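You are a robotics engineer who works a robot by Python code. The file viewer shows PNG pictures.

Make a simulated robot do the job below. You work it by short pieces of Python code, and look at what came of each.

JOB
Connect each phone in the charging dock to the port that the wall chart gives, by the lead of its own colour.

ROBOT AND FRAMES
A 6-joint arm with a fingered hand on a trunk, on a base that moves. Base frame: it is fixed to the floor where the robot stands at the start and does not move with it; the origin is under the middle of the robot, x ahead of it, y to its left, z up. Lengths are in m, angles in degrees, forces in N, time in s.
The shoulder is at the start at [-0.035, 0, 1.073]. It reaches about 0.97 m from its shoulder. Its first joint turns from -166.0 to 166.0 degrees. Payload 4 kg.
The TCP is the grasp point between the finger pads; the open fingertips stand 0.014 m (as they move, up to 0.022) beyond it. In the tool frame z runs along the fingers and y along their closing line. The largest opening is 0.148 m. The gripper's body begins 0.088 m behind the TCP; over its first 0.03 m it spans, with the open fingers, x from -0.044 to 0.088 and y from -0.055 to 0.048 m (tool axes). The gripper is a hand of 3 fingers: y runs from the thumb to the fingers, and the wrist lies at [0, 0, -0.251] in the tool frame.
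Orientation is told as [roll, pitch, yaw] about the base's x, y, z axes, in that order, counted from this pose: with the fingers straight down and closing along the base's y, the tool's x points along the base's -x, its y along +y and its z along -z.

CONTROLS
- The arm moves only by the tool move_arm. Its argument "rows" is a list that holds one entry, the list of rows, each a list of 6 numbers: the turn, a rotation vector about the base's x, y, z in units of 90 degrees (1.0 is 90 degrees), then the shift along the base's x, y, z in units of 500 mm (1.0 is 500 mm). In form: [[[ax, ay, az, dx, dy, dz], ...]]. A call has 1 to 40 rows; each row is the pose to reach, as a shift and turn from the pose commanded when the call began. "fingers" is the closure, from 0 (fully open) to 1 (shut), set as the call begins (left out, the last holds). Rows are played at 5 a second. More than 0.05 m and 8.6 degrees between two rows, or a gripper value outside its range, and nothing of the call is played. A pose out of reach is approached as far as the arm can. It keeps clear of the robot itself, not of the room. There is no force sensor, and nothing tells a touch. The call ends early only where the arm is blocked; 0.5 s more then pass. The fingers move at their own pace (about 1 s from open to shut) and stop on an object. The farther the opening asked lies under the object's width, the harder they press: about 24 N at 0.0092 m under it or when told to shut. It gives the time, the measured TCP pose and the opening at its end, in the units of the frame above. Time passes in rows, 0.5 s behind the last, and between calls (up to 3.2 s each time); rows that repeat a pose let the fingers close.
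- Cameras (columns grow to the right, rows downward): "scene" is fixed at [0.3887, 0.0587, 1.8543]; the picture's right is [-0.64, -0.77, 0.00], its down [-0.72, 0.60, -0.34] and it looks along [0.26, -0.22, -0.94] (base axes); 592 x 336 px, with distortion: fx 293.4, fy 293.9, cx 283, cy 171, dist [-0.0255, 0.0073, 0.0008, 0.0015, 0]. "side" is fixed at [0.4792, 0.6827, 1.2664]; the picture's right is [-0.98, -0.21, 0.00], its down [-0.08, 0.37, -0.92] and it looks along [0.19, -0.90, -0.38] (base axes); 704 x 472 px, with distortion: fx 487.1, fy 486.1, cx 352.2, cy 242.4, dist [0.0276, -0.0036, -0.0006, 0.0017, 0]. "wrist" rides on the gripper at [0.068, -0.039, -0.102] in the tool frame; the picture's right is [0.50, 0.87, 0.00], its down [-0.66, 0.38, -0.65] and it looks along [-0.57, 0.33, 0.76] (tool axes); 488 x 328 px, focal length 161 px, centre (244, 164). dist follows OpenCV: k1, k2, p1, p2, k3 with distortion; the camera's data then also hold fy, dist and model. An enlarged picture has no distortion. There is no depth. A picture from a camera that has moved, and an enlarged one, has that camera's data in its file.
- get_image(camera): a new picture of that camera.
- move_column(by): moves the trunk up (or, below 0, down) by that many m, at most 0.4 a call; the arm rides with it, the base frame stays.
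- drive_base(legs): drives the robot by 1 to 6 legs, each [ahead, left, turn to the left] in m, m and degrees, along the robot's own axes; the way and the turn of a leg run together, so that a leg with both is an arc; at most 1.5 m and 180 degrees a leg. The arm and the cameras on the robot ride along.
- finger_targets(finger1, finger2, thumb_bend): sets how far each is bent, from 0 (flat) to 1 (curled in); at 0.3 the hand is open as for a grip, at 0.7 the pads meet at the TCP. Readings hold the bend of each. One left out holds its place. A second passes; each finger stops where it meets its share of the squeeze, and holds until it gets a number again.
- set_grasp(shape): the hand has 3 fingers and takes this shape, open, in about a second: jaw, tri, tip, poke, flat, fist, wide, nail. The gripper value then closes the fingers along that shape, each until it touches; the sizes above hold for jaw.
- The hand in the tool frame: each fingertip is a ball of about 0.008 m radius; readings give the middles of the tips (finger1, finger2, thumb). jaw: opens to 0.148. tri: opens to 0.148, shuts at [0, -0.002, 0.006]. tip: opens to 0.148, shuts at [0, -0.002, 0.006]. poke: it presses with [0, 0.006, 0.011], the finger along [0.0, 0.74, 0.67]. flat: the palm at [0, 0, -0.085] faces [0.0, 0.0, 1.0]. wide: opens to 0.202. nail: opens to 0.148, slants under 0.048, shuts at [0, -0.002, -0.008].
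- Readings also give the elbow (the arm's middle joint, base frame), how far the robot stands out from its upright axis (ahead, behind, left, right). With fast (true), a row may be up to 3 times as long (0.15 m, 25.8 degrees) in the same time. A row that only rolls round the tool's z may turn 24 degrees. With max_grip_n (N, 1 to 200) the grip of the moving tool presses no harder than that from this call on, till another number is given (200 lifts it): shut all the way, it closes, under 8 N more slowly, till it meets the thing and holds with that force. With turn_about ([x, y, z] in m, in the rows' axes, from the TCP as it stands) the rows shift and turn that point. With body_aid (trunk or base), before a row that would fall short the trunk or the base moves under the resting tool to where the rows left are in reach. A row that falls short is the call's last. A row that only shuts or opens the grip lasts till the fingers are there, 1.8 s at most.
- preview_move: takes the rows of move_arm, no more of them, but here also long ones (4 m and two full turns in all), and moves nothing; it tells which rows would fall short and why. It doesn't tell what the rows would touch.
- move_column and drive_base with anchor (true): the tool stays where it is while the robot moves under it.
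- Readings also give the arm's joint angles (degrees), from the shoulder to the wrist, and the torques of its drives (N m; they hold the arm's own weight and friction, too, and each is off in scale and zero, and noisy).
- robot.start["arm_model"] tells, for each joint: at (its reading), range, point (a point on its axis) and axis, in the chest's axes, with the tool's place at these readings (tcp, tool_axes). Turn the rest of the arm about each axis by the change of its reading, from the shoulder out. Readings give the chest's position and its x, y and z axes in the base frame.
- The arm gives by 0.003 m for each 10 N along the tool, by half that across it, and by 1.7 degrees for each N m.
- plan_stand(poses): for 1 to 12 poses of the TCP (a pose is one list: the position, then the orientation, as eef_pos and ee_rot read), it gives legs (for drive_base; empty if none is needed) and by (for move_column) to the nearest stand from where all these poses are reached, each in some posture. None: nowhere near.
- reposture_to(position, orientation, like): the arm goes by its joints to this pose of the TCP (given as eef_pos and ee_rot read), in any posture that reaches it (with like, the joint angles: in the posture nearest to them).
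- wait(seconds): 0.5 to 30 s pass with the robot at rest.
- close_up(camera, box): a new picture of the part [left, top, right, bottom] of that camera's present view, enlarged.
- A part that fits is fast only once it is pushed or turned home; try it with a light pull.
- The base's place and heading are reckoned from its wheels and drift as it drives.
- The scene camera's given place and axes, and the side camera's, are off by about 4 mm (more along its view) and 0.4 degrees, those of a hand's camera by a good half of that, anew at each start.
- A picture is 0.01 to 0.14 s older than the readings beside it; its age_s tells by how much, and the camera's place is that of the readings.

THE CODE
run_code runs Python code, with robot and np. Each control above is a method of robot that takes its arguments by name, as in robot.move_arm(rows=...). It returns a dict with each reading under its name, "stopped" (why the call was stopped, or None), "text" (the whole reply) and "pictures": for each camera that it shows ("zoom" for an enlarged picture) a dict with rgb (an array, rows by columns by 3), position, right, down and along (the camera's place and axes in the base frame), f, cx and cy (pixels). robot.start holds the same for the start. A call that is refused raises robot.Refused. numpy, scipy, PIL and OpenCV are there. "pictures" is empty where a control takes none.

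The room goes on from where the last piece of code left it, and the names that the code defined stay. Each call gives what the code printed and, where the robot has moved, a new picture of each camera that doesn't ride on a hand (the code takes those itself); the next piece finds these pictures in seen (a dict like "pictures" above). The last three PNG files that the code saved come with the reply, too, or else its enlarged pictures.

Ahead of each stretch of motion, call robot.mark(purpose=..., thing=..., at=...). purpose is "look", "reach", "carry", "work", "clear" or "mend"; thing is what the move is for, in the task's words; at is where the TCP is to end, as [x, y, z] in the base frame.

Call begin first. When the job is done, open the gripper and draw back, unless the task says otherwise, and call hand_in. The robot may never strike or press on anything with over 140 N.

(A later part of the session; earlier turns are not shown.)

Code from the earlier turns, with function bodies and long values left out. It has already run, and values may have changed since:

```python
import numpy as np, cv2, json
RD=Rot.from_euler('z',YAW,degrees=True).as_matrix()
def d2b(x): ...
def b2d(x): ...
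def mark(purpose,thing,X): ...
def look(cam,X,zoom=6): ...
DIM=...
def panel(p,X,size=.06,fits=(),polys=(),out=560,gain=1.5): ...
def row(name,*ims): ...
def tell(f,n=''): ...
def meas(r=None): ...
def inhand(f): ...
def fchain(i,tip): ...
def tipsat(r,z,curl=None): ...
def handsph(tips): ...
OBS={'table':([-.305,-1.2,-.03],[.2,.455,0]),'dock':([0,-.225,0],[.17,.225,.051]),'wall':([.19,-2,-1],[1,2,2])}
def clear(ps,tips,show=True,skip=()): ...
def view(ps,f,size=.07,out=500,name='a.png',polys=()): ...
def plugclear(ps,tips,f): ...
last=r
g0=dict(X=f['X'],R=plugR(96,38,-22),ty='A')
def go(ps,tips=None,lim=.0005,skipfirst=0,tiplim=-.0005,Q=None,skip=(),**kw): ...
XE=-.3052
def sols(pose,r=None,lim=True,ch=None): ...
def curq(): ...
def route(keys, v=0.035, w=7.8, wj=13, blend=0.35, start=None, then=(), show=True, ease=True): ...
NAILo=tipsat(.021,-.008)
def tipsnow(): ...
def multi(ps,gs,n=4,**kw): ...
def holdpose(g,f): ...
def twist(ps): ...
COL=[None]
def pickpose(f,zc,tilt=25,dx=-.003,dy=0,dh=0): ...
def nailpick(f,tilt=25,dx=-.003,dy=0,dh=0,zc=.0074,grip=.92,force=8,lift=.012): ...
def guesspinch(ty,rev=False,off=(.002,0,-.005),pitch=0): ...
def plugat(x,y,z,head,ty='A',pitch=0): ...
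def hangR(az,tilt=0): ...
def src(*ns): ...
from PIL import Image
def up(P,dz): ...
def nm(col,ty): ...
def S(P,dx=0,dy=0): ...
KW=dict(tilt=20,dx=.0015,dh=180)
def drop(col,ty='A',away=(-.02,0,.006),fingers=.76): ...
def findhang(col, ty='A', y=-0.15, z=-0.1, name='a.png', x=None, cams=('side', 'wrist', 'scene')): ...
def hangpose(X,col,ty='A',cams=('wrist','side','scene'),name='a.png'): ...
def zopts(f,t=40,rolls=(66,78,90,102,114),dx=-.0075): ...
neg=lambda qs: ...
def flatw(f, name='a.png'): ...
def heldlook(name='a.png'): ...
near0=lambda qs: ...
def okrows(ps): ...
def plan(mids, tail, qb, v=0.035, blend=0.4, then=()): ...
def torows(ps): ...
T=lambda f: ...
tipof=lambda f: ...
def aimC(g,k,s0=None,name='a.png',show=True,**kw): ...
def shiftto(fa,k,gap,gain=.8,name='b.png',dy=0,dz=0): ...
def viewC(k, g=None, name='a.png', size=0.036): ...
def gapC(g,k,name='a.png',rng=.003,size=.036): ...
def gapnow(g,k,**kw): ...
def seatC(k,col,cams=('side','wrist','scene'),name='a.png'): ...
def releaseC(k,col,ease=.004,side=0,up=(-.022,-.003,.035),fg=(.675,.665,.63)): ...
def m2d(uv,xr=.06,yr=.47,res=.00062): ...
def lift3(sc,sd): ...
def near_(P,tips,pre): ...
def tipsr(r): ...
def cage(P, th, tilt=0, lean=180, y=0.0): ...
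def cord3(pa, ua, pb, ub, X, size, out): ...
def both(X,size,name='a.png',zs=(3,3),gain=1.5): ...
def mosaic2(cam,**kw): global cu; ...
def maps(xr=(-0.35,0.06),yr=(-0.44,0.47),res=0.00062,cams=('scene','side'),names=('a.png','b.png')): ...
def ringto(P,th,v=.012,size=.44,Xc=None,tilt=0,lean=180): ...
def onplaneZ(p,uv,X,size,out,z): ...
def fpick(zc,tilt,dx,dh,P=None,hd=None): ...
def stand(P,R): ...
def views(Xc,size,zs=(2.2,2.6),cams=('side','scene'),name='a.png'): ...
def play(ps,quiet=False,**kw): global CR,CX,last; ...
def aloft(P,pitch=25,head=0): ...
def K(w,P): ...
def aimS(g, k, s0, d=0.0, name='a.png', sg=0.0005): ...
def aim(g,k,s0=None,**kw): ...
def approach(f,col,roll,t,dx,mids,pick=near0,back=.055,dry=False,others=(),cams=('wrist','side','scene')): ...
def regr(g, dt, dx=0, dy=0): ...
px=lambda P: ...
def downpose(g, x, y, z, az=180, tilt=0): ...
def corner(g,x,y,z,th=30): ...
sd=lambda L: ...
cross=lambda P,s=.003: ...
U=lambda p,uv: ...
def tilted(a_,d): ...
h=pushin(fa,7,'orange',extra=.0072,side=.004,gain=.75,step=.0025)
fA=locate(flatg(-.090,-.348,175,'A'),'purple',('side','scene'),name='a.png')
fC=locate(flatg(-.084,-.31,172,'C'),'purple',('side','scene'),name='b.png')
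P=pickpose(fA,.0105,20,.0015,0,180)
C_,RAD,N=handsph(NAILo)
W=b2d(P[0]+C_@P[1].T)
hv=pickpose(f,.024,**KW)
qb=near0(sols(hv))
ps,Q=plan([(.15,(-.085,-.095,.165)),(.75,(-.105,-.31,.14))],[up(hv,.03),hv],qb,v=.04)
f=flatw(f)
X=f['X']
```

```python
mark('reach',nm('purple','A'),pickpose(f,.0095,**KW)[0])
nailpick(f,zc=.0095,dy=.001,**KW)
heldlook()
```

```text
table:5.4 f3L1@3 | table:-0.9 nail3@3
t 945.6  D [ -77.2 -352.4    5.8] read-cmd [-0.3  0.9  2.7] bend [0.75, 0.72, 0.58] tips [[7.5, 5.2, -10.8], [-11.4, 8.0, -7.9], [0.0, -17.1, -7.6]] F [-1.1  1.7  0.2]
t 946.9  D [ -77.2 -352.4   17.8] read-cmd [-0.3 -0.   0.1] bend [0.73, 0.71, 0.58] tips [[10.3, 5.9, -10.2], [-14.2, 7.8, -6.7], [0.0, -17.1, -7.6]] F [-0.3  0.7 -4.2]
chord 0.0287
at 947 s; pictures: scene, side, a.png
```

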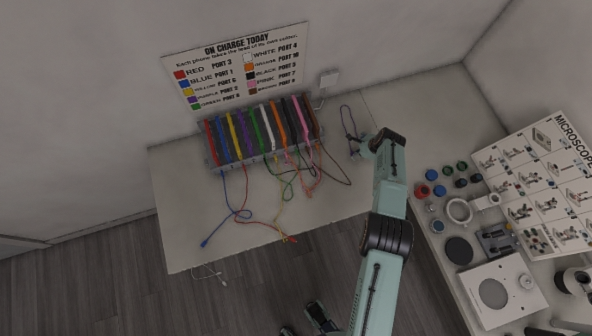

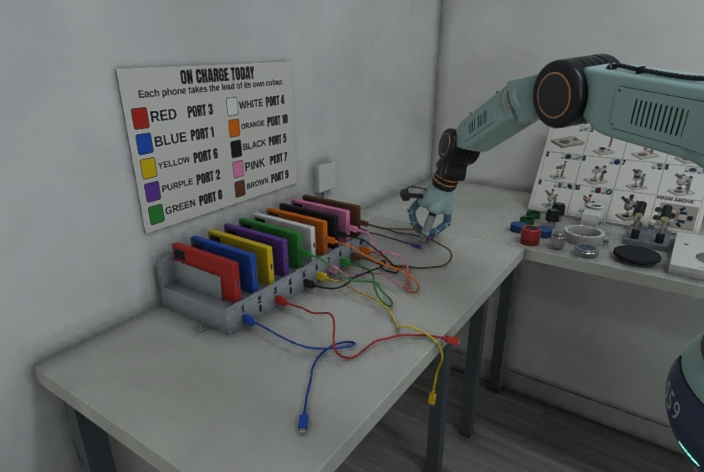

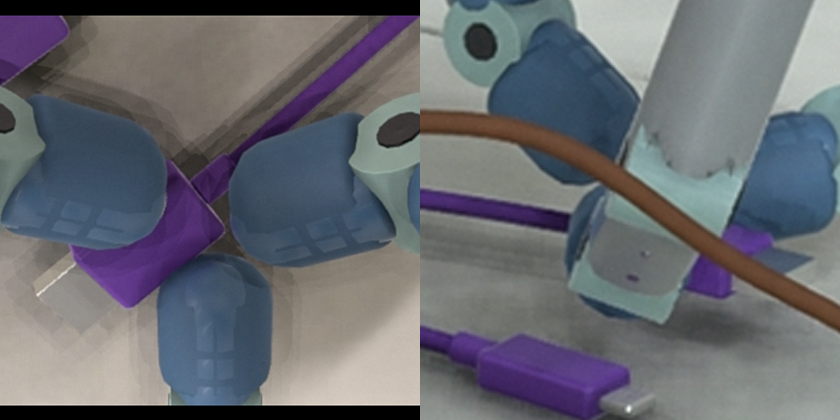

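```python
COL[0]='purple'
g0=guesspinch('A',True,(0,0,-.007));tell(g0)
X=g0['X'];ps=[look('wrist',X,4),look('side',X,6)]
h=multi(ps,[g0,dict(f,X=f['X']+np.array([0,0,.012])),f],n=4,spread=(.001,5),off=.001);tell(h)
view(ps,h,.06,out=560,name='a.png')
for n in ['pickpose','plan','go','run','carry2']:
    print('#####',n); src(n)
```

```text
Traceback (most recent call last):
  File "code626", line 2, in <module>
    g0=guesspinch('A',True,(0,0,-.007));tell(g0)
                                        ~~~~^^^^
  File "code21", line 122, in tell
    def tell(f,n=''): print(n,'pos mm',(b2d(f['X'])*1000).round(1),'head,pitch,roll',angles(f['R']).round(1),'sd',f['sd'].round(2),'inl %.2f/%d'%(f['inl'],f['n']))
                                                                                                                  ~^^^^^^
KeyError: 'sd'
at 947 s; pictures: none, as the robot has not moved
```

```python
X=g0['X'];print(b2d(X).round(4));ps=[look('wrist',X,4),look('side',X,6)]
h=multi(ps,[g0,dict(f,X=f['X']+np.array([0,0,.012])),f],n=4,spread=(.001,5),off=.001);tell(h)
view(ps,h,.06,out=560,name='a.png')
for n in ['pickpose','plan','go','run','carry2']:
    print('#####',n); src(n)
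```

```text
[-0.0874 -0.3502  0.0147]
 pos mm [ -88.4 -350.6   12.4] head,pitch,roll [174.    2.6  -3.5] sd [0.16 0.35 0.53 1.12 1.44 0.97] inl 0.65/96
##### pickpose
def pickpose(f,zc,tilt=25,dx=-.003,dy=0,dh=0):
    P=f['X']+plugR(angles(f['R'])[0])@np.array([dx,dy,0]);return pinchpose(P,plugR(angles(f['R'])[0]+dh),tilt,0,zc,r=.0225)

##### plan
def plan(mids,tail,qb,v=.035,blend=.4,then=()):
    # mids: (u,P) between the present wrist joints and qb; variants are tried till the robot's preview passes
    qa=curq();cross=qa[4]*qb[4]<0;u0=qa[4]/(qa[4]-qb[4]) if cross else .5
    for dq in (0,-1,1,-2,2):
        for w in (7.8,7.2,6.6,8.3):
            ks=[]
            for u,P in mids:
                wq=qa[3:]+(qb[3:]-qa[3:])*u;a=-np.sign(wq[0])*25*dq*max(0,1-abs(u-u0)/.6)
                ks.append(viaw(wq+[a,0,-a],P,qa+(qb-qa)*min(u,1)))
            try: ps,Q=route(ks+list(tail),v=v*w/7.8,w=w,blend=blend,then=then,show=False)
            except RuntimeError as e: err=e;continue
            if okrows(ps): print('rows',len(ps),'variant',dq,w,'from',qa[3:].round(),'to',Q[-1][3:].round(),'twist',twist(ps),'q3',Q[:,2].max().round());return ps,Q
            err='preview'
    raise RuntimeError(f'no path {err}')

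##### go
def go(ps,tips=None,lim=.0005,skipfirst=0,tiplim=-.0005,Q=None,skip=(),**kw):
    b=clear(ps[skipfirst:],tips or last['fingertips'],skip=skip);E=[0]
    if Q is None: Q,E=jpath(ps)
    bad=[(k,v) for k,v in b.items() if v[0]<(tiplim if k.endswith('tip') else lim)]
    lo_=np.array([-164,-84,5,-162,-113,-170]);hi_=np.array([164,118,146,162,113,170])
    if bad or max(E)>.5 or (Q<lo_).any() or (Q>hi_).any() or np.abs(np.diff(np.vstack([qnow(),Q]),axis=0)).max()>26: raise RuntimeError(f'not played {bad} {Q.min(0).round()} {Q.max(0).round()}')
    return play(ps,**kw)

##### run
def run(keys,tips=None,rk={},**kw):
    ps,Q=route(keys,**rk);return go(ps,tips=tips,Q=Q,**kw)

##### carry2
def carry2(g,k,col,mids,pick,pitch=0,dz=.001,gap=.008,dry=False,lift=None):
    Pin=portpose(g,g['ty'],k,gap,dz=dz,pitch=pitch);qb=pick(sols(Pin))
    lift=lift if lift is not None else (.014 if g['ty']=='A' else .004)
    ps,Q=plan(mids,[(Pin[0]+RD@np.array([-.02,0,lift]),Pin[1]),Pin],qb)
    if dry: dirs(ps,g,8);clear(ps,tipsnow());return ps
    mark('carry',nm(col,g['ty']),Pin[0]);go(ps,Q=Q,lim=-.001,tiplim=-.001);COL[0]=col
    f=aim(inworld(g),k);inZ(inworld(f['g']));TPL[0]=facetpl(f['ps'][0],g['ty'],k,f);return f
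at 947 s; pictures: a.png
```

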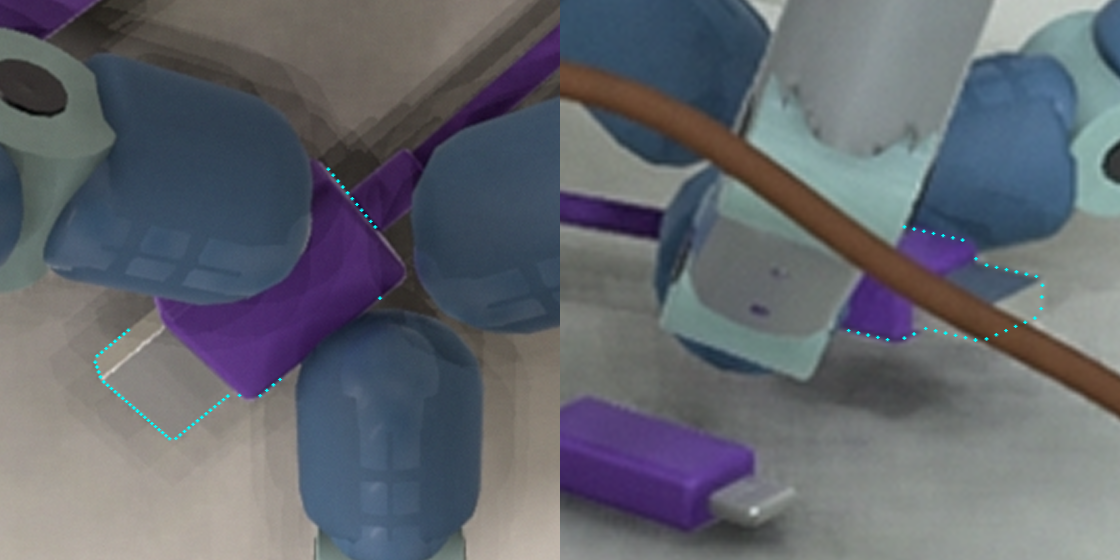

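```python
g=inhand(h)
print(OBS.keys());print({k:(np.round(v[0],3).tolist(),np.round(v[1],3).tolist()) for k,v in OBS.items() if k.startswith('tab') or k.startswith('leg')})
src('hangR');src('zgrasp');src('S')
for y in (-.29,-.31,-.33):
    for az in (270,):
        fp=dict(X=d2b([XE-.018,y,-.11]),R=hangR(az),ty='A',d=DIM['A']);print(y,az,(RD.T@fp['R']).T.round(2).tolist());zopts(fp,40,(78,90,102),-.0065)
```

```text
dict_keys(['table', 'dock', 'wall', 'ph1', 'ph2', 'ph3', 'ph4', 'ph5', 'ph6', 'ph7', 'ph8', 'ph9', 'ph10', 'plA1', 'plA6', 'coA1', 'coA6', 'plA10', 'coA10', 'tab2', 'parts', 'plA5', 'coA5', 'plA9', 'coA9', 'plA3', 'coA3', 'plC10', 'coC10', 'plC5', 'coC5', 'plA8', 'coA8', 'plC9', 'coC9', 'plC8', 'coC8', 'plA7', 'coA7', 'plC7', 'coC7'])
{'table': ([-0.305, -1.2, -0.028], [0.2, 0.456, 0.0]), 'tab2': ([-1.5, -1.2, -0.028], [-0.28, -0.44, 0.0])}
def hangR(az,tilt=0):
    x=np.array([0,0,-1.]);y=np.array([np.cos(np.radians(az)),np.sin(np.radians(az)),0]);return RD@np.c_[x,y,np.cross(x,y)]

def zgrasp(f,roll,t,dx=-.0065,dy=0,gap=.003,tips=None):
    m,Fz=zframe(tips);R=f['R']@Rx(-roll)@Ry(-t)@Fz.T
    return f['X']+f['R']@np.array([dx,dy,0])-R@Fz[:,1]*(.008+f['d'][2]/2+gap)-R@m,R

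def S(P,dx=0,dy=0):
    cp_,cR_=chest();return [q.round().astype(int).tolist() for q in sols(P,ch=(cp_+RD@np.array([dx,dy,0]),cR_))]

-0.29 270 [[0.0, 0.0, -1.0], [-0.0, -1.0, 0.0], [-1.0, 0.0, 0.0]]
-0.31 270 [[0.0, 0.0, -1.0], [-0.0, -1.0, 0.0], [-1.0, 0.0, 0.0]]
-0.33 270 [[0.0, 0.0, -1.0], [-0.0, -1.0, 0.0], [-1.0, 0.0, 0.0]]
at 947 s; pictures: none, as the robot has not moved
```

```python
for y in (-.30,):
  for z in (-.11,-.14):
    for az in (180,210,240,270,300,330):
        fp=dict(X=d2b([XE-.018,y,z]),R=hangR(az),ty='A',d=DIM['A']);print('--',y,z,az);zopts(fp,40,(66,78,90,102,114),-.0065)
```

```text
-- -0.3 -0.11 180
0 66 (23.2, 'f2L0', 'table') [[64, 73, 116, -19, -62, -88]] wrist [-0.5  -0.21  0.06]
0 78 (28.2, 'f2L0', 'table') [[70, 73, 113, 145, 60, 90], [70, 73, 113, -35, -60, -90]] wrist [-0.51 -0.24  0.06]
0 90 (33.4, 'f2L0', 'table') [[75, 74, 108, 127, 57, 91], [75, 74, 108, -53, -57, -89]] wrist [-0.52 -0.28  0.06]
0 102 (38.1, 'f2L0', 'table') [[78, 75, 102, 110, 55, 95], [78, 75, 102, -70, -55, -85]] wrist [-0.52 -0.33  0.06]
0 114 (34.1, 'wrist', 'parts') [[80, 76, 94, 92, 55, 102], [80, 76, 94, -88, -55, -78]] wrist [-0.51 -0.37  0.06]
-- -0.3 -0.11 210
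0 66 (35.8, 'f2L0', 'table') [[76, 74, 105, 119, 55, 93], [76, 74, 105, -61, -55, -87]] wrist [-0.52 -0.31  0.06]
0 78 (40.1, 'f2L1', 'table') [[79, 75, 98, 101, 54, 98], [79, 75, 98, -79, -54, -82]] wrist [-0.52 -0.35  0.06]
0 90 (14.9, 'wrist', 'parts') [[80, 77, 89, 84, 56, 105], [80, 77, 89, -96, -56, -75]] wrist [-0.5  -0.39  0.06]
-- -0.3 -0.11 240
-- -0.3 -0.11 270
-- -0.3 -0.11 300
1 90 (0.7, 'f2L0', 'table') [[46, 71, 112, -149, 54, 99], [46, 71, 112, 31, -54, -81]] wrist [-0.41 -0.12  0.06]
1 102 (9.0, 'f2L0', 'table') [[51, 71, 115, 14, -59, -81]] wrist [-0.44 -0.14  0.06]
1 114 (16.5, 'f2L0', 'table') [[57, 72, 117, -2, -62, -84]] wrist [-0.47 -0.17  0.06]
-- -0.3 -0.11 330
1 66 (4.7, 'f2L0', 'table') [[48, 71, 114, -157, 56, 100], [48, 71, 114, 23, -56, -80]] wrist [-0.43 -0.13  0.06]
1 78 (13.3, 'f2L0', 'table') [[54, 72, 116, 6, -61, -83]] wrist [-0.46 -0.16  0.06]
1 90 (19.9, 'f2L0', 'table') [[61, 72, 116, -10, -63, -86]] wrist [-0.49 -0.19  0.06]
1 102 (25.7, 'f2L0', 'table') [[67, 73, 114, 153, 61, 90], [67, 73, 114, -27, -61, -90]] wrist [-0.51 -0.22  0.06]
1 114 (30.8, 'f2L0', 'table') [[72, 73, 111, 136, 58, 90], [72, 73, 111, -44, -58, -90]] wrist [-0.52 -0.26  0.06]
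-- -0.3 -0.14 180
0 66 (42.0, 'f2L0', 'table') [[63, 77, 112, -18, -63, -88]] wrist [-0.5  -0.21  0.03]
0 78 (48.3, 'f2L0', 'table') [[69, 78, 109, 145, 60, 89], [69, 78, 109, -35, -60, -91]] wrist [-0.51 -0.24  0.03]
0 90 (53.5, 'f2L0', 'table') [[74, 78, 104, 128, 57, 90], [74, 78, 104, -52, -57, -90]] wrist [-0.52 -0.28  0.03]
0 102 (57.5, 'f2L0', 'table') [[77, 79, 98, 111, 55, 95], [77, 79, 98, -69, -55, -85]] wrist [-0.52 -0.33  0.03]
0 114 (25.6, 'wrist', 'tab2') [[79, 80, 90, 93, 55, 101], [79, 80, 90, -87, -55, -79]] wrist [-0.51 -0.37  0.03]
-- -0.3 -0.14 210
0 66 (55.6, 'f2L0', 'table') [[76, 79, 101, 119, 56, 92], [76, 79, 101, -61, -56, -88]] wrist [-0.52 -0.31  0.03]
0 78 (44.1, 'wrist', 'tab2') [[78, 80, 94, 102, 54, 98], [78, 80, 94, -78, -54, -82]] wrist [-0.52 -0.35  0.03]
0 90 (8.5, 'wrist', 'tab2') [[80, 81, 85, 85, 56, 105], [80, 81, 85, -95, -56, -75]] wrist [-0.5  -0.39  0.03]
-- -0.3 -0.14 240
-- -0.3 -0.14 270
1 114 (4.8, 'palm', 'table') [[43, 75, 106, -140, 51, 98], [43, 75, 106, 40, -51, -82]] wrist [-0.39 -0.11  0.03]
-- -0.3 -0.14 300
1 90 (12.1, 'palm', 'table') [[45, 76, 108, -149, 54, 100], [45, 76, 108, 31, -54, -80]] wrist [-0.41 -0.12  0.03]
1 102 (23.4, 'palm', 'table') [[50, 76, 111, 15, -59, -81]] wrist [-0.44 -0.14  0.03]
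1 114 (33.9, 'f2L0', 'table') [[57, 77, 113, -2, -63, -84]] wrist [-0.47 -0.17  0.03]
-- -0.3 -0.14 330
1 66 (17.6, 'palm', 'table') [[48, 76, 110, -157, 57, 100], [48, 76, 110, 23, -57, -80]] wrist [-0.43 -0.13  0.03]
1 78 (28.8, 'f2L0', 'table') [[53, 76, 112, 6, -61, -82]] wrist [-0.46 -0.16  0.03]
1 90 (38.0, 'f2L0', 'table') [[60, 77, 112, -10, -63, -87]] wrist [-0.49 -0.19  0.03]
1 102 (45.3, 'f2L0', 'table') [[66, 78, 110, 154, 62, 90], [66, 78, 110, -26, -62, -90]] wrist [-0.51 -0.22  0.03]
1 114 (51.2, 'f2L0', 'table') [[72, 78, 107, 137, 59, 89], [72, 78, 107, -43, -59, -91]] wrist [-0.52 -0.26  0.03]
at 947 s; pictures: none, as the robot has not moved
```

```python
import linecache
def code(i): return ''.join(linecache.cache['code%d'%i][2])
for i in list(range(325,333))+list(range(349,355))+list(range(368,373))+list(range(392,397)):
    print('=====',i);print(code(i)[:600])
```

```text
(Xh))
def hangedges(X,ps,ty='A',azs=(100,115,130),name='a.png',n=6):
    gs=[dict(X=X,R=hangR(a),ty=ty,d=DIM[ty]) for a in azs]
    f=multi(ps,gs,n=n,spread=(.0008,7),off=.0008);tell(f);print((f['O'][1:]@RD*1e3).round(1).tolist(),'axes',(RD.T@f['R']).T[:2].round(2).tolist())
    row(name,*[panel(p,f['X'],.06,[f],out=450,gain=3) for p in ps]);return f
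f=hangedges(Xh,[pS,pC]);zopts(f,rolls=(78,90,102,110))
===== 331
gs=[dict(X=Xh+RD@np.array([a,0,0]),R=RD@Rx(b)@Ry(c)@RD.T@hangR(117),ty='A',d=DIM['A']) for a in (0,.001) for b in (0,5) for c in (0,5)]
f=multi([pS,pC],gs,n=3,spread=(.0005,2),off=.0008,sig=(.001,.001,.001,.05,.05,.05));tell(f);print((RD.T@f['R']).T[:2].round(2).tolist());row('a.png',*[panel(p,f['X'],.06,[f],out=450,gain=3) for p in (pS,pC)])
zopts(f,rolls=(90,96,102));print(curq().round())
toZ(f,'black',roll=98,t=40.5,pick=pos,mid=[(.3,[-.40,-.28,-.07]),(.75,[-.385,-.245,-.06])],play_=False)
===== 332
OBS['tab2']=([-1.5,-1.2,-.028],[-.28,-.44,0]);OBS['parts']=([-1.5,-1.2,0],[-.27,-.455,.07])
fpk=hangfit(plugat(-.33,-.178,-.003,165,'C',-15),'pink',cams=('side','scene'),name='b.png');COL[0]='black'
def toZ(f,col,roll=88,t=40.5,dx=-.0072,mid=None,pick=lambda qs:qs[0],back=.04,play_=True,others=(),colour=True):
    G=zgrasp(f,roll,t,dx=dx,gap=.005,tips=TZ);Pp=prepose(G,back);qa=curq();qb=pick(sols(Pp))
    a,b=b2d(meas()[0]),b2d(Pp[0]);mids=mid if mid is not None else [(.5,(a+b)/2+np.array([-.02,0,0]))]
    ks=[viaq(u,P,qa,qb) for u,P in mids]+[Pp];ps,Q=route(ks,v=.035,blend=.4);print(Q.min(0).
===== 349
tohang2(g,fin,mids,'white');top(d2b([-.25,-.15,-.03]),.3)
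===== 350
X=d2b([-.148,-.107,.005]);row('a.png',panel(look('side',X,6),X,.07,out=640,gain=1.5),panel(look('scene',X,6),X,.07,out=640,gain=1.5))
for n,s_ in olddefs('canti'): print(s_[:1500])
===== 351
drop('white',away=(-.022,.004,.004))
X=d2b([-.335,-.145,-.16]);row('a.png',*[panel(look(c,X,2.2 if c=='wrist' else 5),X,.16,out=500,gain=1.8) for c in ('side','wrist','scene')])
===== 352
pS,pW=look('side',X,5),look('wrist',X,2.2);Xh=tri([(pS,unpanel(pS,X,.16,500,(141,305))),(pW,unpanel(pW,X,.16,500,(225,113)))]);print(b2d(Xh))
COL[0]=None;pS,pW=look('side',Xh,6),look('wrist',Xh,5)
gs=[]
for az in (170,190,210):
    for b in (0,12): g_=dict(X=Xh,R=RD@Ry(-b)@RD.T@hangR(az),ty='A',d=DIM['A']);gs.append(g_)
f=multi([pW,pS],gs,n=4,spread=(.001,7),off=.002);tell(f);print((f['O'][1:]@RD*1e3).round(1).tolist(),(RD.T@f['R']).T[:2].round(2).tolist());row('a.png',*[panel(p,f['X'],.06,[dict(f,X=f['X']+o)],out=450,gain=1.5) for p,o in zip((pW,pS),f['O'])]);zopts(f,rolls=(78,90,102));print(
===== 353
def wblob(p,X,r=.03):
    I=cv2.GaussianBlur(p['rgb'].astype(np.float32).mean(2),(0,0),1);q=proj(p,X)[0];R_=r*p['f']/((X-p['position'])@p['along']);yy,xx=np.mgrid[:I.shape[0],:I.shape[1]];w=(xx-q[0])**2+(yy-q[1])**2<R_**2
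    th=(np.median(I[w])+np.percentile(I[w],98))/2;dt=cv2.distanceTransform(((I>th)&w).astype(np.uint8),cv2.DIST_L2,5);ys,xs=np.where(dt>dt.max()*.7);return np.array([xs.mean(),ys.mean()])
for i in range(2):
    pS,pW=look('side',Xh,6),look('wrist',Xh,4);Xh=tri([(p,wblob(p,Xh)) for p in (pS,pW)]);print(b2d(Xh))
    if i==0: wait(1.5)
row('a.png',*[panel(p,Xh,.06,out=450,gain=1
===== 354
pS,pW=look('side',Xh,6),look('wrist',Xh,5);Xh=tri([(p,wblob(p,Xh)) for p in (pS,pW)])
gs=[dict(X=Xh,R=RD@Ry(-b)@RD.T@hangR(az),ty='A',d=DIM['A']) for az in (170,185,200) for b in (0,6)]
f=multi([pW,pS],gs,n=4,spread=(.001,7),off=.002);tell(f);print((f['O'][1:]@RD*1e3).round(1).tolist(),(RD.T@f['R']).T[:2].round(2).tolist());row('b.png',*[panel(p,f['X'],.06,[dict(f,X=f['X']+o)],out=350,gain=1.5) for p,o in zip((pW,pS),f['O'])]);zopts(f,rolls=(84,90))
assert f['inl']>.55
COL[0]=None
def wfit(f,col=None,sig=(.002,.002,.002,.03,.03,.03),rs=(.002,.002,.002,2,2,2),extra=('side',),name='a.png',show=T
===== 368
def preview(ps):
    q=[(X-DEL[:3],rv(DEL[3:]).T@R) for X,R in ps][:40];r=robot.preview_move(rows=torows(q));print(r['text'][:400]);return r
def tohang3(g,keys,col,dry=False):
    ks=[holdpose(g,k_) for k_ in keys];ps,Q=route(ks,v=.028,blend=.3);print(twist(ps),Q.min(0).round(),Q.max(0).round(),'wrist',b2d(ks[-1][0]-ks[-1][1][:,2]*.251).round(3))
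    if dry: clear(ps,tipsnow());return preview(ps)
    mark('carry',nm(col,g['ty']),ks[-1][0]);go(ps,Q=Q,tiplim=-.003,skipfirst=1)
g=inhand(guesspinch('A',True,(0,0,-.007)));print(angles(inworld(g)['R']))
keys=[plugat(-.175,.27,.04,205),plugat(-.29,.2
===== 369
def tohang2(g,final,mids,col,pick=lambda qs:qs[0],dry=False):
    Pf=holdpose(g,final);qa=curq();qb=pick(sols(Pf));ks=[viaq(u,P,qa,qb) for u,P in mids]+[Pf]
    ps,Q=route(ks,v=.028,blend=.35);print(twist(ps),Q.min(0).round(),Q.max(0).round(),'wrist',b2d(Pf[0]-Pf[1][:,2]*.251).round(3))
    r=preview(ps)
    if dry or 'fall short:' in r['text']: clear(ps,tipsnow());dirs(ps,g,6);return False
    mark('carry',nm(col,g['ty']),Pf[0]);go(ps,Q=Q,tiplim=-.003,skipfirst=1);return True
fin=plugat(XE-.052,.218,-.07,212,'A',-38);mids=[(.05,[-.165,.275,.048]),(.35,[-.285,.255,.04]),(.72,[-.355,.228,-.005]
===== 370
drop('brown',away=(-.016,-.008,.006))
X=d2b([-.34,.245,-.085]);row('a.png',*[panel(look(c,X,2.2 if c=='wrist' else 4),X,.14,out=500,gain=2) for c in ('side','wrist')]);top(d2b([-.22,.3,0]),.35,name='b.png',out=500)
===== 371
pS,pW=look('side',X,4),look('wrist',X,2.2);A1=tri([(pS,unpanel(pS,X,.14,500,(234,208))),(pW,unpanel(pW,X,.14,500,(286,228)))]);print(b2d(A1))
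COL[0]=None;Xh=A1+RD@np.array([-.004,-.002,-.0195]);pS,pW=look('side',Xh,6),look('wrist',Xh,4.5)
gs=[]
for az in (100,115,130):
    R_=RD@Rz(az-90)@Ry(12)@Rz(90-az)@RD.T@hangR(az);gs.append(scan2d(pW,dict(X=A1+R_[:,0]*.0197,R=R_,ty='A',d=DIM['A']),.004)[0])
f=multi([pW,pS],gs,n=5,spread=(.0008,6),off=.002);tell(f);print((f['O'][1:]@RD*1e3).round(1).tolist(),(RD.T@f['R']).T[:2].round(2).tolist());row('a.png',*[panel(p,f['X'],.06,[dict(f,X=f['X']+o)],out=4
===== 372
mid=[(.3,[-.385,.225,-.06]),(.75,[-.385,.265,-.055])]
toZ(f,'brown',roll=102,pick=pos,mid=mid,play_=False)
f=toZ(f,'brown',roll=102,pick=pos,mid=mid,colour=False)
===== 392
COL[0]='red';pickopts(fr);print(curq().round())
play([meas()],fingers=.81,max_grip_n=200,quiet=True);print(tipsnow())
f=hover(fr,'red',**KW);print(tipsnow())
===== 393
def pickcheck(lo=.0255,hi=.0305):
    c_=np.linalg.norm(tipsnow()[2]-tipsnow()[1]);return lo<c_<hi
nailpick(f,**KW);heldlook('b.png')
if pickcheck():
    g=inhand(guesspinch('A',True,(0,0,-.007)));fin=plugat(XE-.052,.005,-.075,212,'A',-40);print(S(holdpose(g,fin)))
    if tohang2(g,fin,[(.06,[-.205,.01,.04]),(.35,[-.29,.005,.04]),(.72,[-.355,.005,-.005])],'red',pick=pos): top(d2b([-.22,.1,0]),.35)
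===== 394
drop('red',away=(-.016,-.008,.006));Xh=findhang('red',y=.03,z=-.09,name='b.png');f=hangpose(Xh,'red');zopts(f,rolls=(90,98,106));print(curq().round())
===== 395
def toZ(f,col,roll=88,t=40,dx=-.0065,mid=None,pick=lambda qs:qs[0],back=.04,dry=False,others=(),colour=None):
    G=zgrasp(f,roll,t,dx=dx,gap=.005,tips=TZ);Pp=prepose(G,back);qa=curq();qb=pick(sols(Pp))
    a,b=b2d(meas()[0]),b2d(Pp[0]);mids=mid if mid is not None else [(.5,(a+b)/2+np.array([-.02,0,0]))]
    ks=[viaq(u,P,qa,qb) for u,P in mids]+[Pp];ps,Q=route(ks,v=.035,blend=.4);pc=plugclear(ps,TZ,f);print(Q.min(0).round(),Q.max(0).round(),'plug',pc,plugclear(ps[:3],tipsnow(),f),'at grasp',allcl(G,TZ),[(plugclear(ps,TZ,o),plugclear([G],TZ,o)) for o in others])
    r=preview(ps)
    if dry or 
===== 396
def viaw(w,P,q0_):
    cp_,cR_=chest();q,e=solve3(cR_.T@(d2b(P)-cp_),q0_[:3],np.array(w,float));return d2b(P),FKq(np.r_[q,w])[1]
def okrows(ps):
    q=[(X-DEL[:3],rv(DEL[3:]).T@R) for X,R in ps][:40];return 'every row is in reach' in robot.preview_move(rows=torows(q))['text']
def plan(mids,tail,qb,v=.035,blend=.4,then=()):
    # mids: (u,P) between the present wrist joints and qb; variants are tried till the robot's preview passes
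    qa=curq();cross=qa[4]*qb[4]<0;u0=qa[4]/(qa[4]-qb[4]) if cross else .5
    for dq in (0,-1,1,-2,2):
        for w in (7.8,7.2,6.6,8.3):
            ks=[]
at 947 s; pictures: none, as the robot has not moved
```

```python
tn=tipsnow()
for y in (-.27,-.285,-.30):
    for hd,pt,z in ((212,-38,-.08),(212,-30,-.08),(218,-30,-.08),(218,-24,-.08)):
        P=holdpose(g,plugat(XE-.052,y,z,hd,'A',pt));print(y,hd,pt,S(P),'wrist',b2d(P[0]-P[1][:,2]*.251).round(3),end=' ');clear([P],tn)
X=d2b([-.33,-.45,0]);row('a.png',panel(look('scene',X,3),X,.45,out=700,gain=1.4),panel(look('side',X,3),X,.45,out=700,gain=1.4))
```

```text
-0.27 212 -38 [[84, 77, 96, 88, 67, -114], [84, 77, 96, -92, -67, 66]] wrist [-0.547 -0.368  0.054] 
-0.27 212 -30 [[81, 72, 100, 90, 58, -114], [81, 72, 100, -90, -58, 66]] wrist [-0.53  -0.357  0.083] 
-0.27 218 -30 [[81, 73, 96, 82, 60, -111], [81, 73, 96, -98, -60, 69]] wrist [-0.519 -0.375  0.083] parts:26.4 wrist@0
-0.27 218 -24 [[79, 70, 99, 83, 53, -110], [79, 70, 99, -97, -53, 70]] wrist [-0.505 -0.364  0.102] 
-0.285 212 -38 [[84, 78, 93, 87, 67, -112], [84, 78, 93, -93, -67, 68]] wrist [-0.547 -0.383  0.054] tab2:23.8 wrist@0 | parts:16.9 wrist@0
-0.285 212 -30 [[82, 73, 97, 87, 59, -111], [82, 73, 97, -93, -59, 69]] wrist [-0.53  -0.372  0.083] parts:28.9 wrist@0
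-0.285 218 -30 [[82, 74, 93, 80, 60, -108], [82, 74, 93, -100, -60, 72]] wrist [-0.519 -0.39   0.083] parts:11.6 wrist@0
-0.285 218 -24 [[80, 71, 96, 80, 54, -108], [80, 71, 96, -100, -54, 72]] wrist [-0.505 -0.379  0.102] parts:27.9 wrist@0
-0.3 212 -38 [[85, 78, 90, 85, 67, -110], [85, 78, 90, -95, -67, 70]] wrist [-0.547 -0.398  0.054] tab2:13.7 wrist@0 | parts:1.9 wrist@0
-0.3 212 -30 [[83, 74, 94, 85, 59, -109], [83, 74, 94, -95, -59, 71]] wrist [-0.53  -0.387  0.083] parts:14.1 wrist@0
-0.3 218 -30 [[83, 75, 90, 78, 61, -106], [83, 75, 90, -102, -61, 74]] wrist [-0.519 -0.405  0.083] parts:-3.0 wrist@0
-0.3 218 -24 [[81, 72, 93, 78, 54, -105], [81, 72, 93, -102, -54, 75]] wrist [-0.505 -0.394  0.102] parts:14.3 wrist@0
at 947 s; pictures: a.png
```

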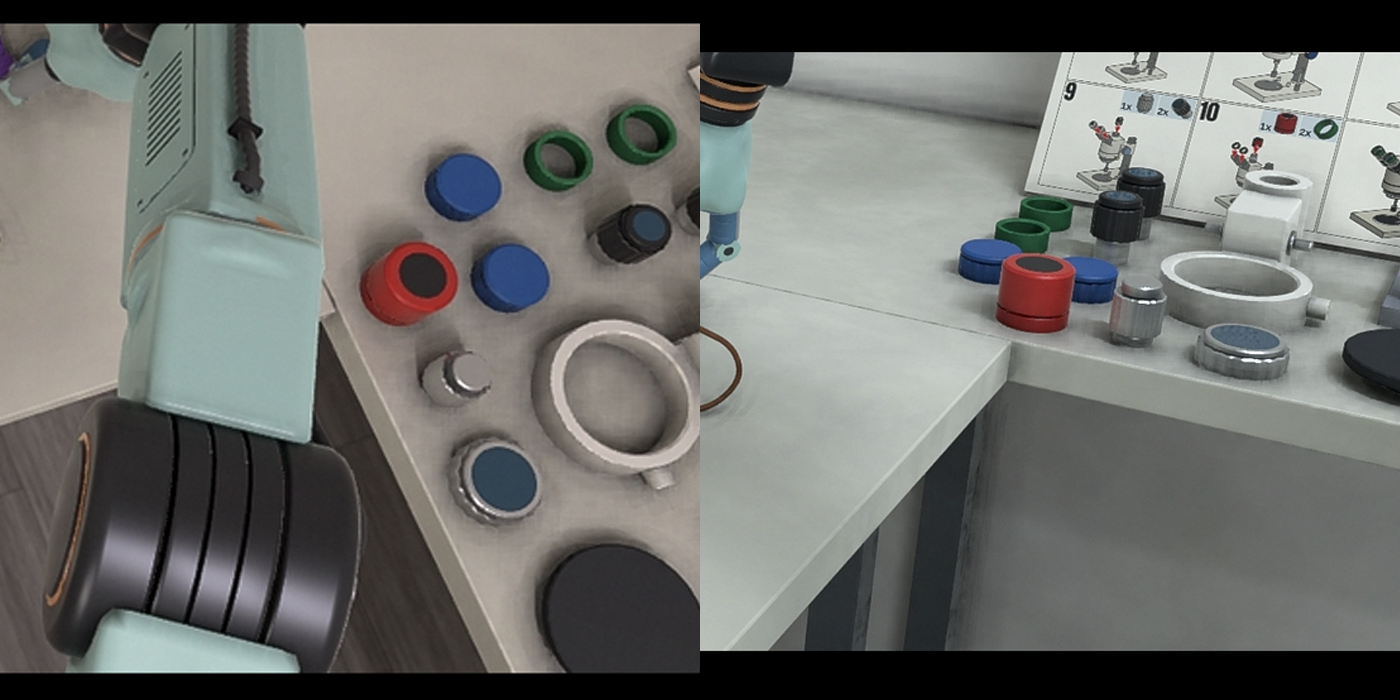

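```python
keys=[plugat(-.13,-.35,.032,176),plugat(-.275,-.315,.04,192),plugat(-.350,-.288,.005,205,'A',-15),plugat(XE-.052,-.28,-.082,213,'A',-33)]
ks_=[holdpose(g,k_) for k_ in keys];print([S(k_) for k_ in ks_])
ps,Q=route(ks_,v=.028,blend=.3);print(twist(ps),Q.min(0).round(),Q.max(0).round(),okrows(ps));clear(ps,tipsnow())
assert okrows(ps)
mark('carry',nm('purple','A'),ks_[-1][0]);go(ps,Q=Q,tiplim=-.003,skipfirst=1)
views([-.2,-.3,-.02],.4,zs=(3,3.5));heldlook('b.png')
```

```text
[[[57, 62, 67, 27, 29, 11]], [[65, 48, 100, 61, 24, -48], [65, 48, 100, -119, -24, 132]], [[77, 53, 111, 89, 42, -101], [77, 53, 111, -91, -42, 79]], [[83, 75, 96, 87, 62, -112], [83, 75, 96, -93, -62, 68]]]
rows 17 keys [[19, 42, 24], [27, 29, 11], [61, 24, -48], [89, 42, -101], [87, 62, -112]] later []
(52, 59) [  56.   49.   48.   20.   25. -112.] [ 83.  75. 109.  88.  62.  22.] True
table:19.5 f2L1@0 | table:12.9 nail2@0 | parts:25.4 wrist@16
table:25.7 f1L1@12 | table:20.1 nail2@9 | parts:25.4 wrist@15
t 950.7  D [-352.  -276.9  -70.9] read-cmd [-1.4  0.9 -0.1] bend [0.74, 0.71, 0.58] tips [[9.9, 4.8, -10.3], [-13.9, 8.2, -7.9], [0.0, -17.1, -7.6]] F [-1.  -1.9 -0.7]
at 951 s; pictures: scene, side, a.png, b.png
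```

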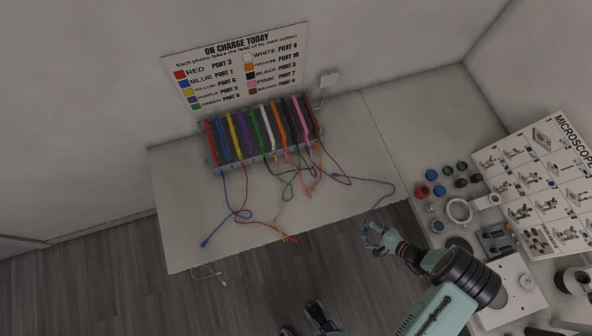

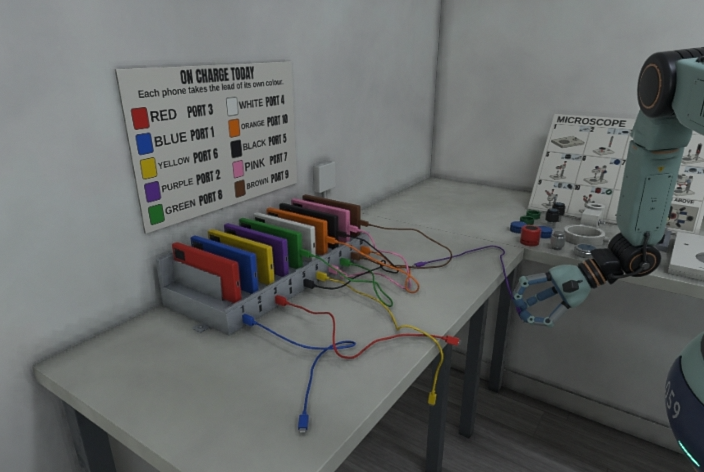

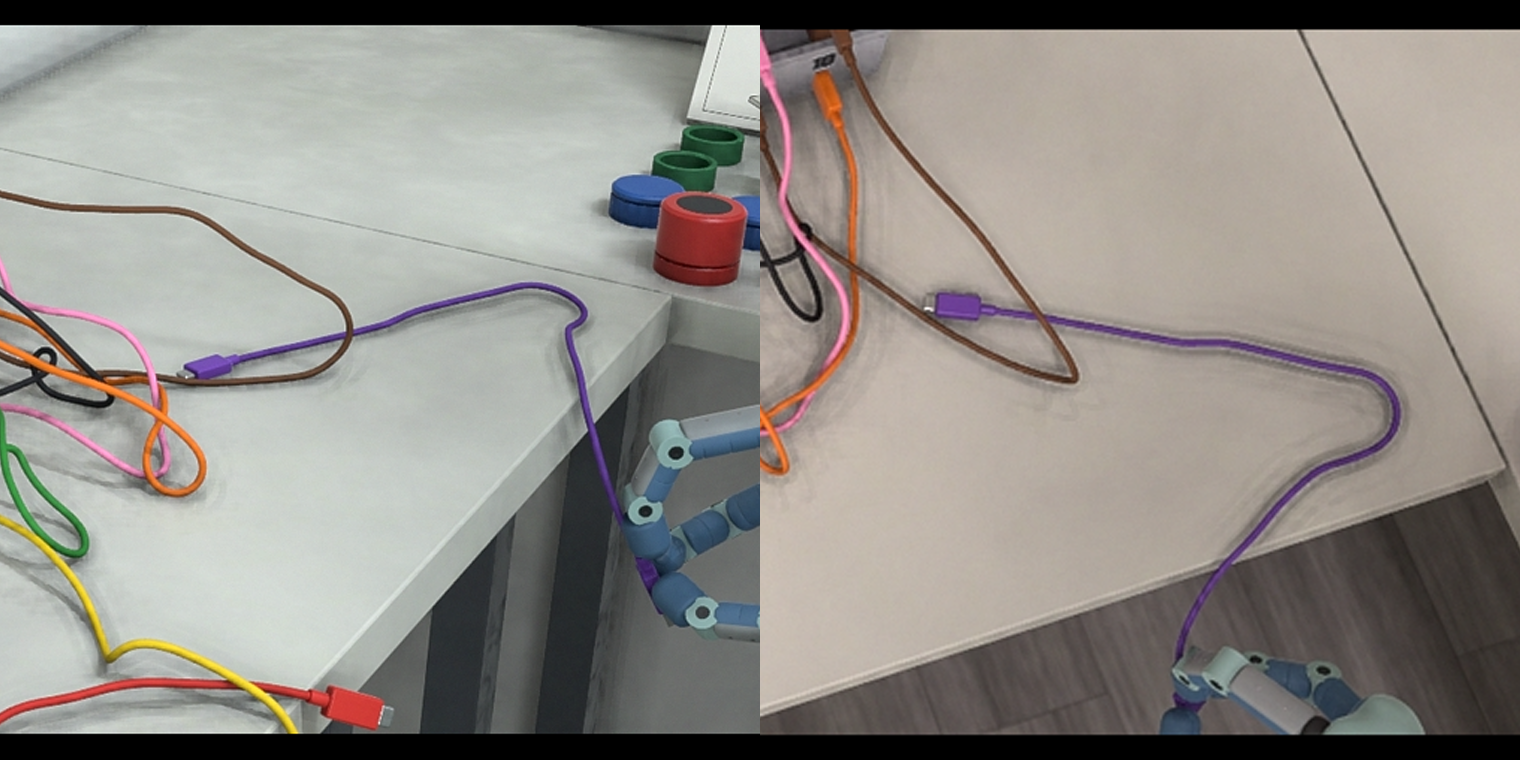

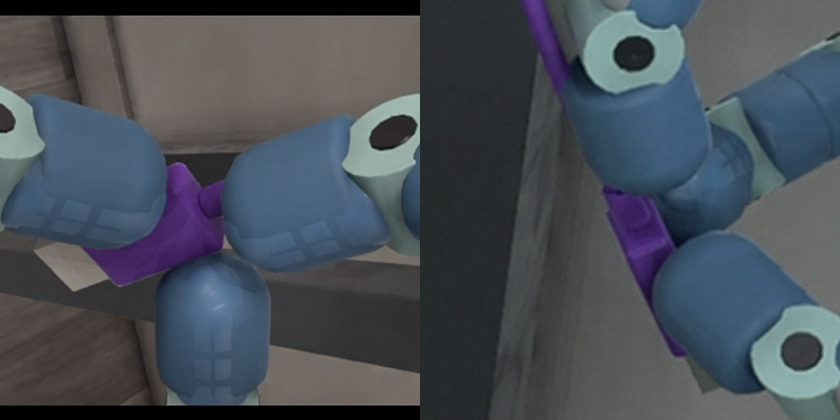

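```python
drop('purple',away=(-.016,-.008,.006));Xh=findhang('purple',y=-.27,z=-.09,name='b.png');f=hangpose(Xh,'purple');zopts(f,40,(66,78,90,102,114),-.0065);print(curq().round())
```

```text
at [-329. -308. -230.] score 0.0135 3
 pos mm [-314.  -309.5 -222.9] head,pitch,roll [-82.  -80.7 164.6] sd [1.67 1.07 1.51 2.01 3.87 0.56] inl 0.60/82
[[-0.1, -0.0, -0.1], [-0.1, -0.2, 0.0]] axes [[0.02, -0.16, -0.99], [-0.92, -0.39, 0.04]]
0 66 (112.8, 'palm', 'table') [[70, 92, 91, 140, 60, 79], [70, 92, 91, -40, -60, -101]] wrist [-0.51 -0.27 -0.06]
0 78 (81.7, 'wrist', 'tab2') [[74, 92, 87, 123, 55, 82], [74, 92, 87, -57, -55, -98]] wrist [-0.51 -0.31 -0.05]
0 90 (41.4, 'wrist', 'tab2') [[76, 92, 80, 105, 52, 88], [76, 92, 80, -75, -52, -92]] wrist [-0.5  -0.35 -0.05]
0 102 (3.9, 'wrist', 'tab2') [[77, 93, 72, 86, 52, 97], [77, 93, 72, -94, -52, -83]] wrist [-0.49 -0.38 -0.04]
[  85.   74.   96.   84.   62. -112.]
at 956 s; pictures: scene, side, b.png, a.png
```

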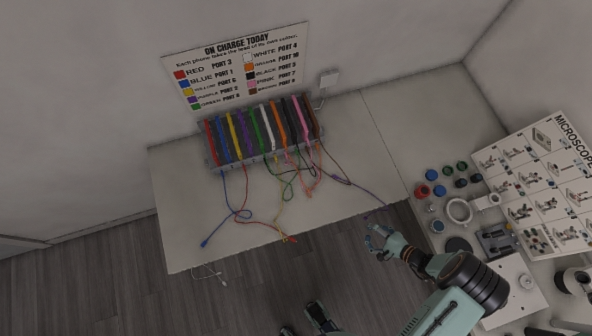

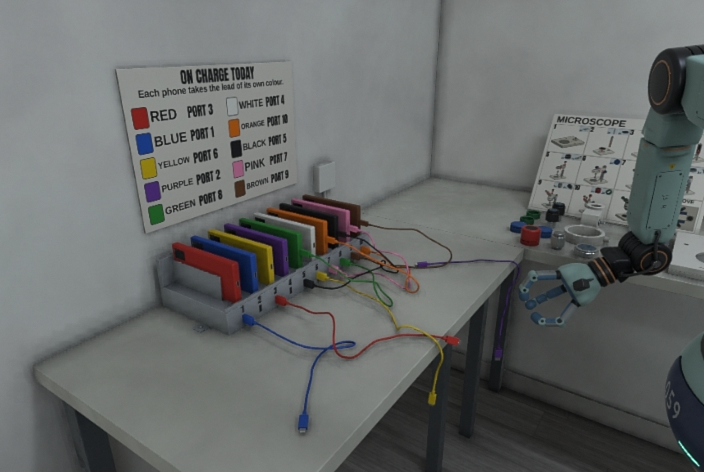

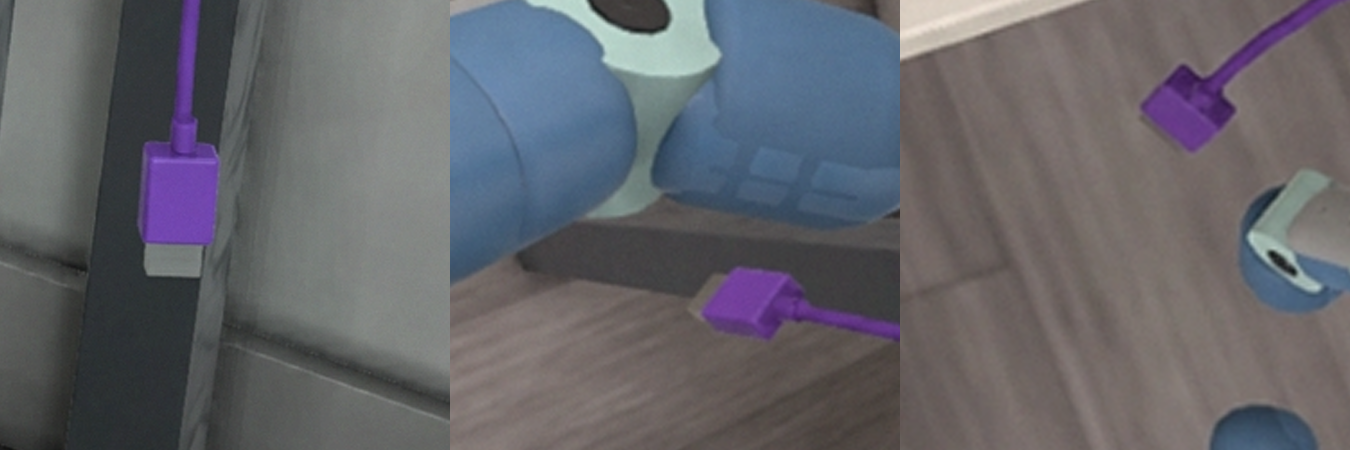

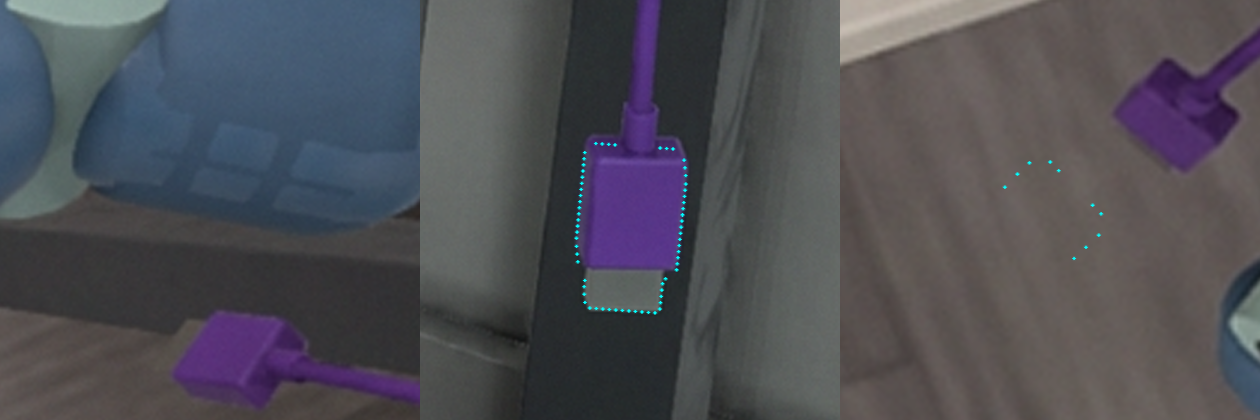

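```python
Xh=findhang('purple',y=-.33,z=-.24,x=-.32,name='b.png');f=hangpose(Xh,'purple');zopts(f,40,(66,78,90,102,114),-.0065)
Image.fromarray(mosaic2('scene',xr=(-.35,.05),yr=(-.5,-.05),res=.00062)).save('c.png')
```

```text
at [-302. -345. -242.] score 0.0135 3
 pos mm [-302.5 -345.5 -243.7] head,pitch,roll [-124.7  -88.6  114.9] sd [1.15 0.42 0.69 1.64 0.59 0.31] inl 0.73/137
[[-0.6, 0.1, -0.2], [0.5, 0.5, -0.1]] axes [[-0.01, -0.02, -1.0], [-0.86, -0.51, 0.02]]
0 66 (45.1, 'wrist', 'tab2') [[76, 96, 74, 114, 50, 102], [76, 96, 74, -66, -50, -78]] wrist [-0.5  -0.35 -0.07]
0 78 (9.5, 'wrist', 'tab2') [[78, 98, 65, 94, 52, 110], [78, 98, 65, -86, -52, -70]] wrist [-0.49 -0.39 -0.07]
at 956 s; pictures: b.png, a.png, c.png
```

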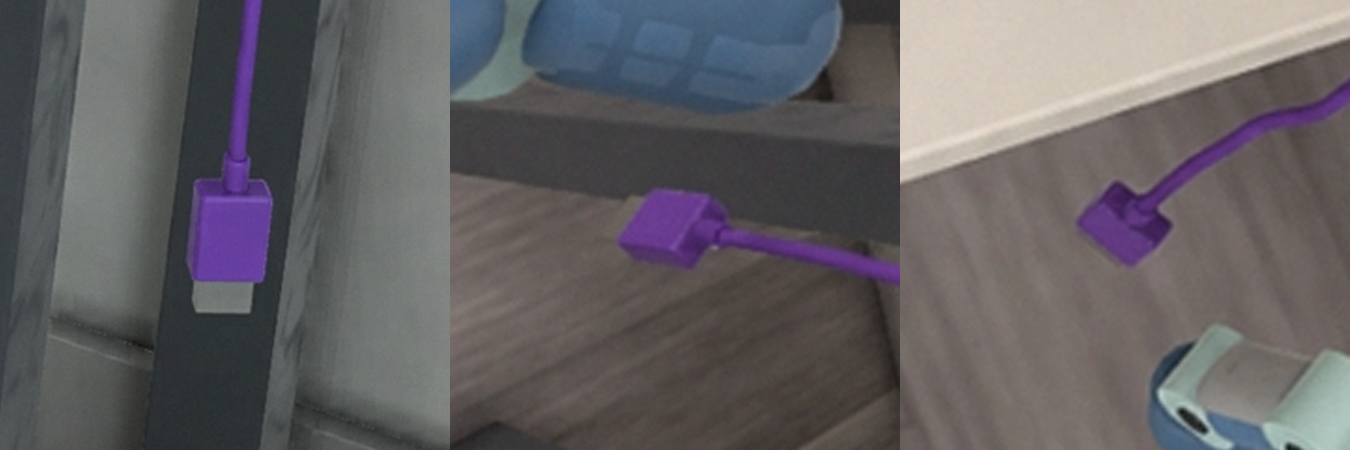

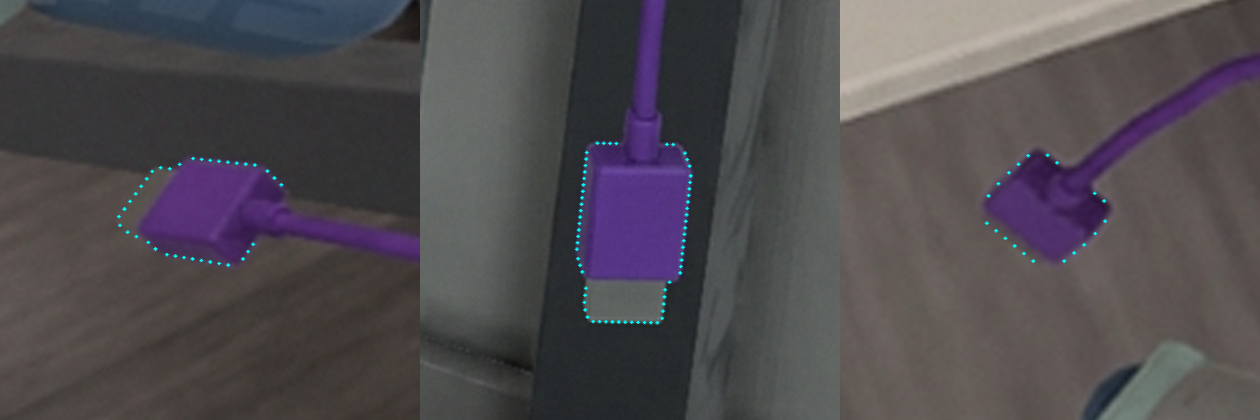

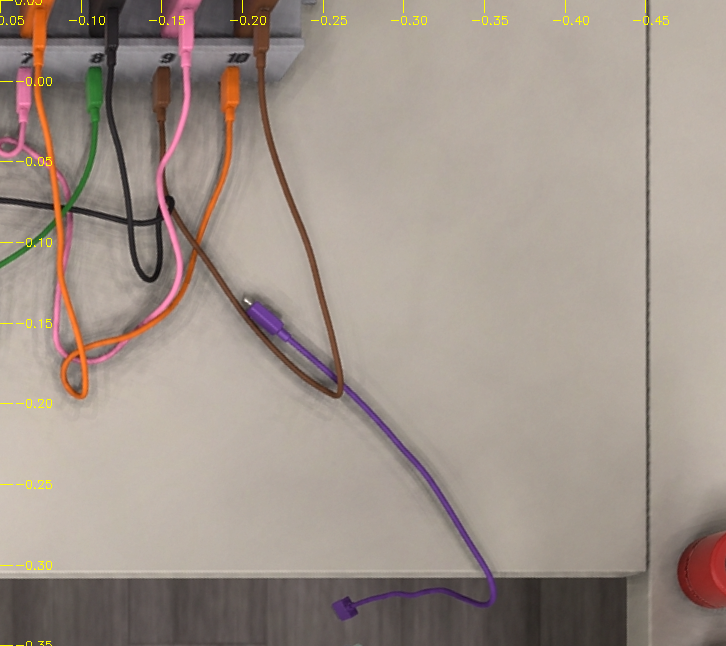

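```python
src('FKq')
print(last.keys())
print('elbow now',b2d(np.array(last['elbow'])).round(3),'wrist',b2d(meas()[0]-meas()[1][:,2]*.251).round(3),'chest',b2d(np.array(last['chest position'])).round(3))
p=robot.get_image(camera='wrist')['pictures']['wrist'];Image.fromarray(p['rgb']).resize((1220,820),Image.BICUBIC).save('a.png')
X=d2b([-.33,-.4,-.2]);row('b.png',panel(look('side',X,2.2),X,.7,out=800,gain=2))
```

```text
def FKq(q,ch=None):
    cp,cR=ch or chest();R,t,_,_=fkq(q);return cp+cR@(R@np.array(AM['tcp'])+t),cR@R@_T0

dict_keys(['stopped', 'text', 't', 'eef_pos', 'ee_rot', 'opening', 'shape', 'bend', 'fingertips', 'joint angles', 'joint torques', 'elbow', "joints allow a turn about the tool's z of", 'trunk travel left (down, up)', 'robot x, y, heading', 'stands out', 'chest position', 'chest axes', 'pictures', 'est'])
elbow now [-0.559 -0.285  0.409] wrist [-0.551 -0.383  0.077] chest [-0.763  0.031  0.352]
at 956 s; pictures: a.png, b.png
```

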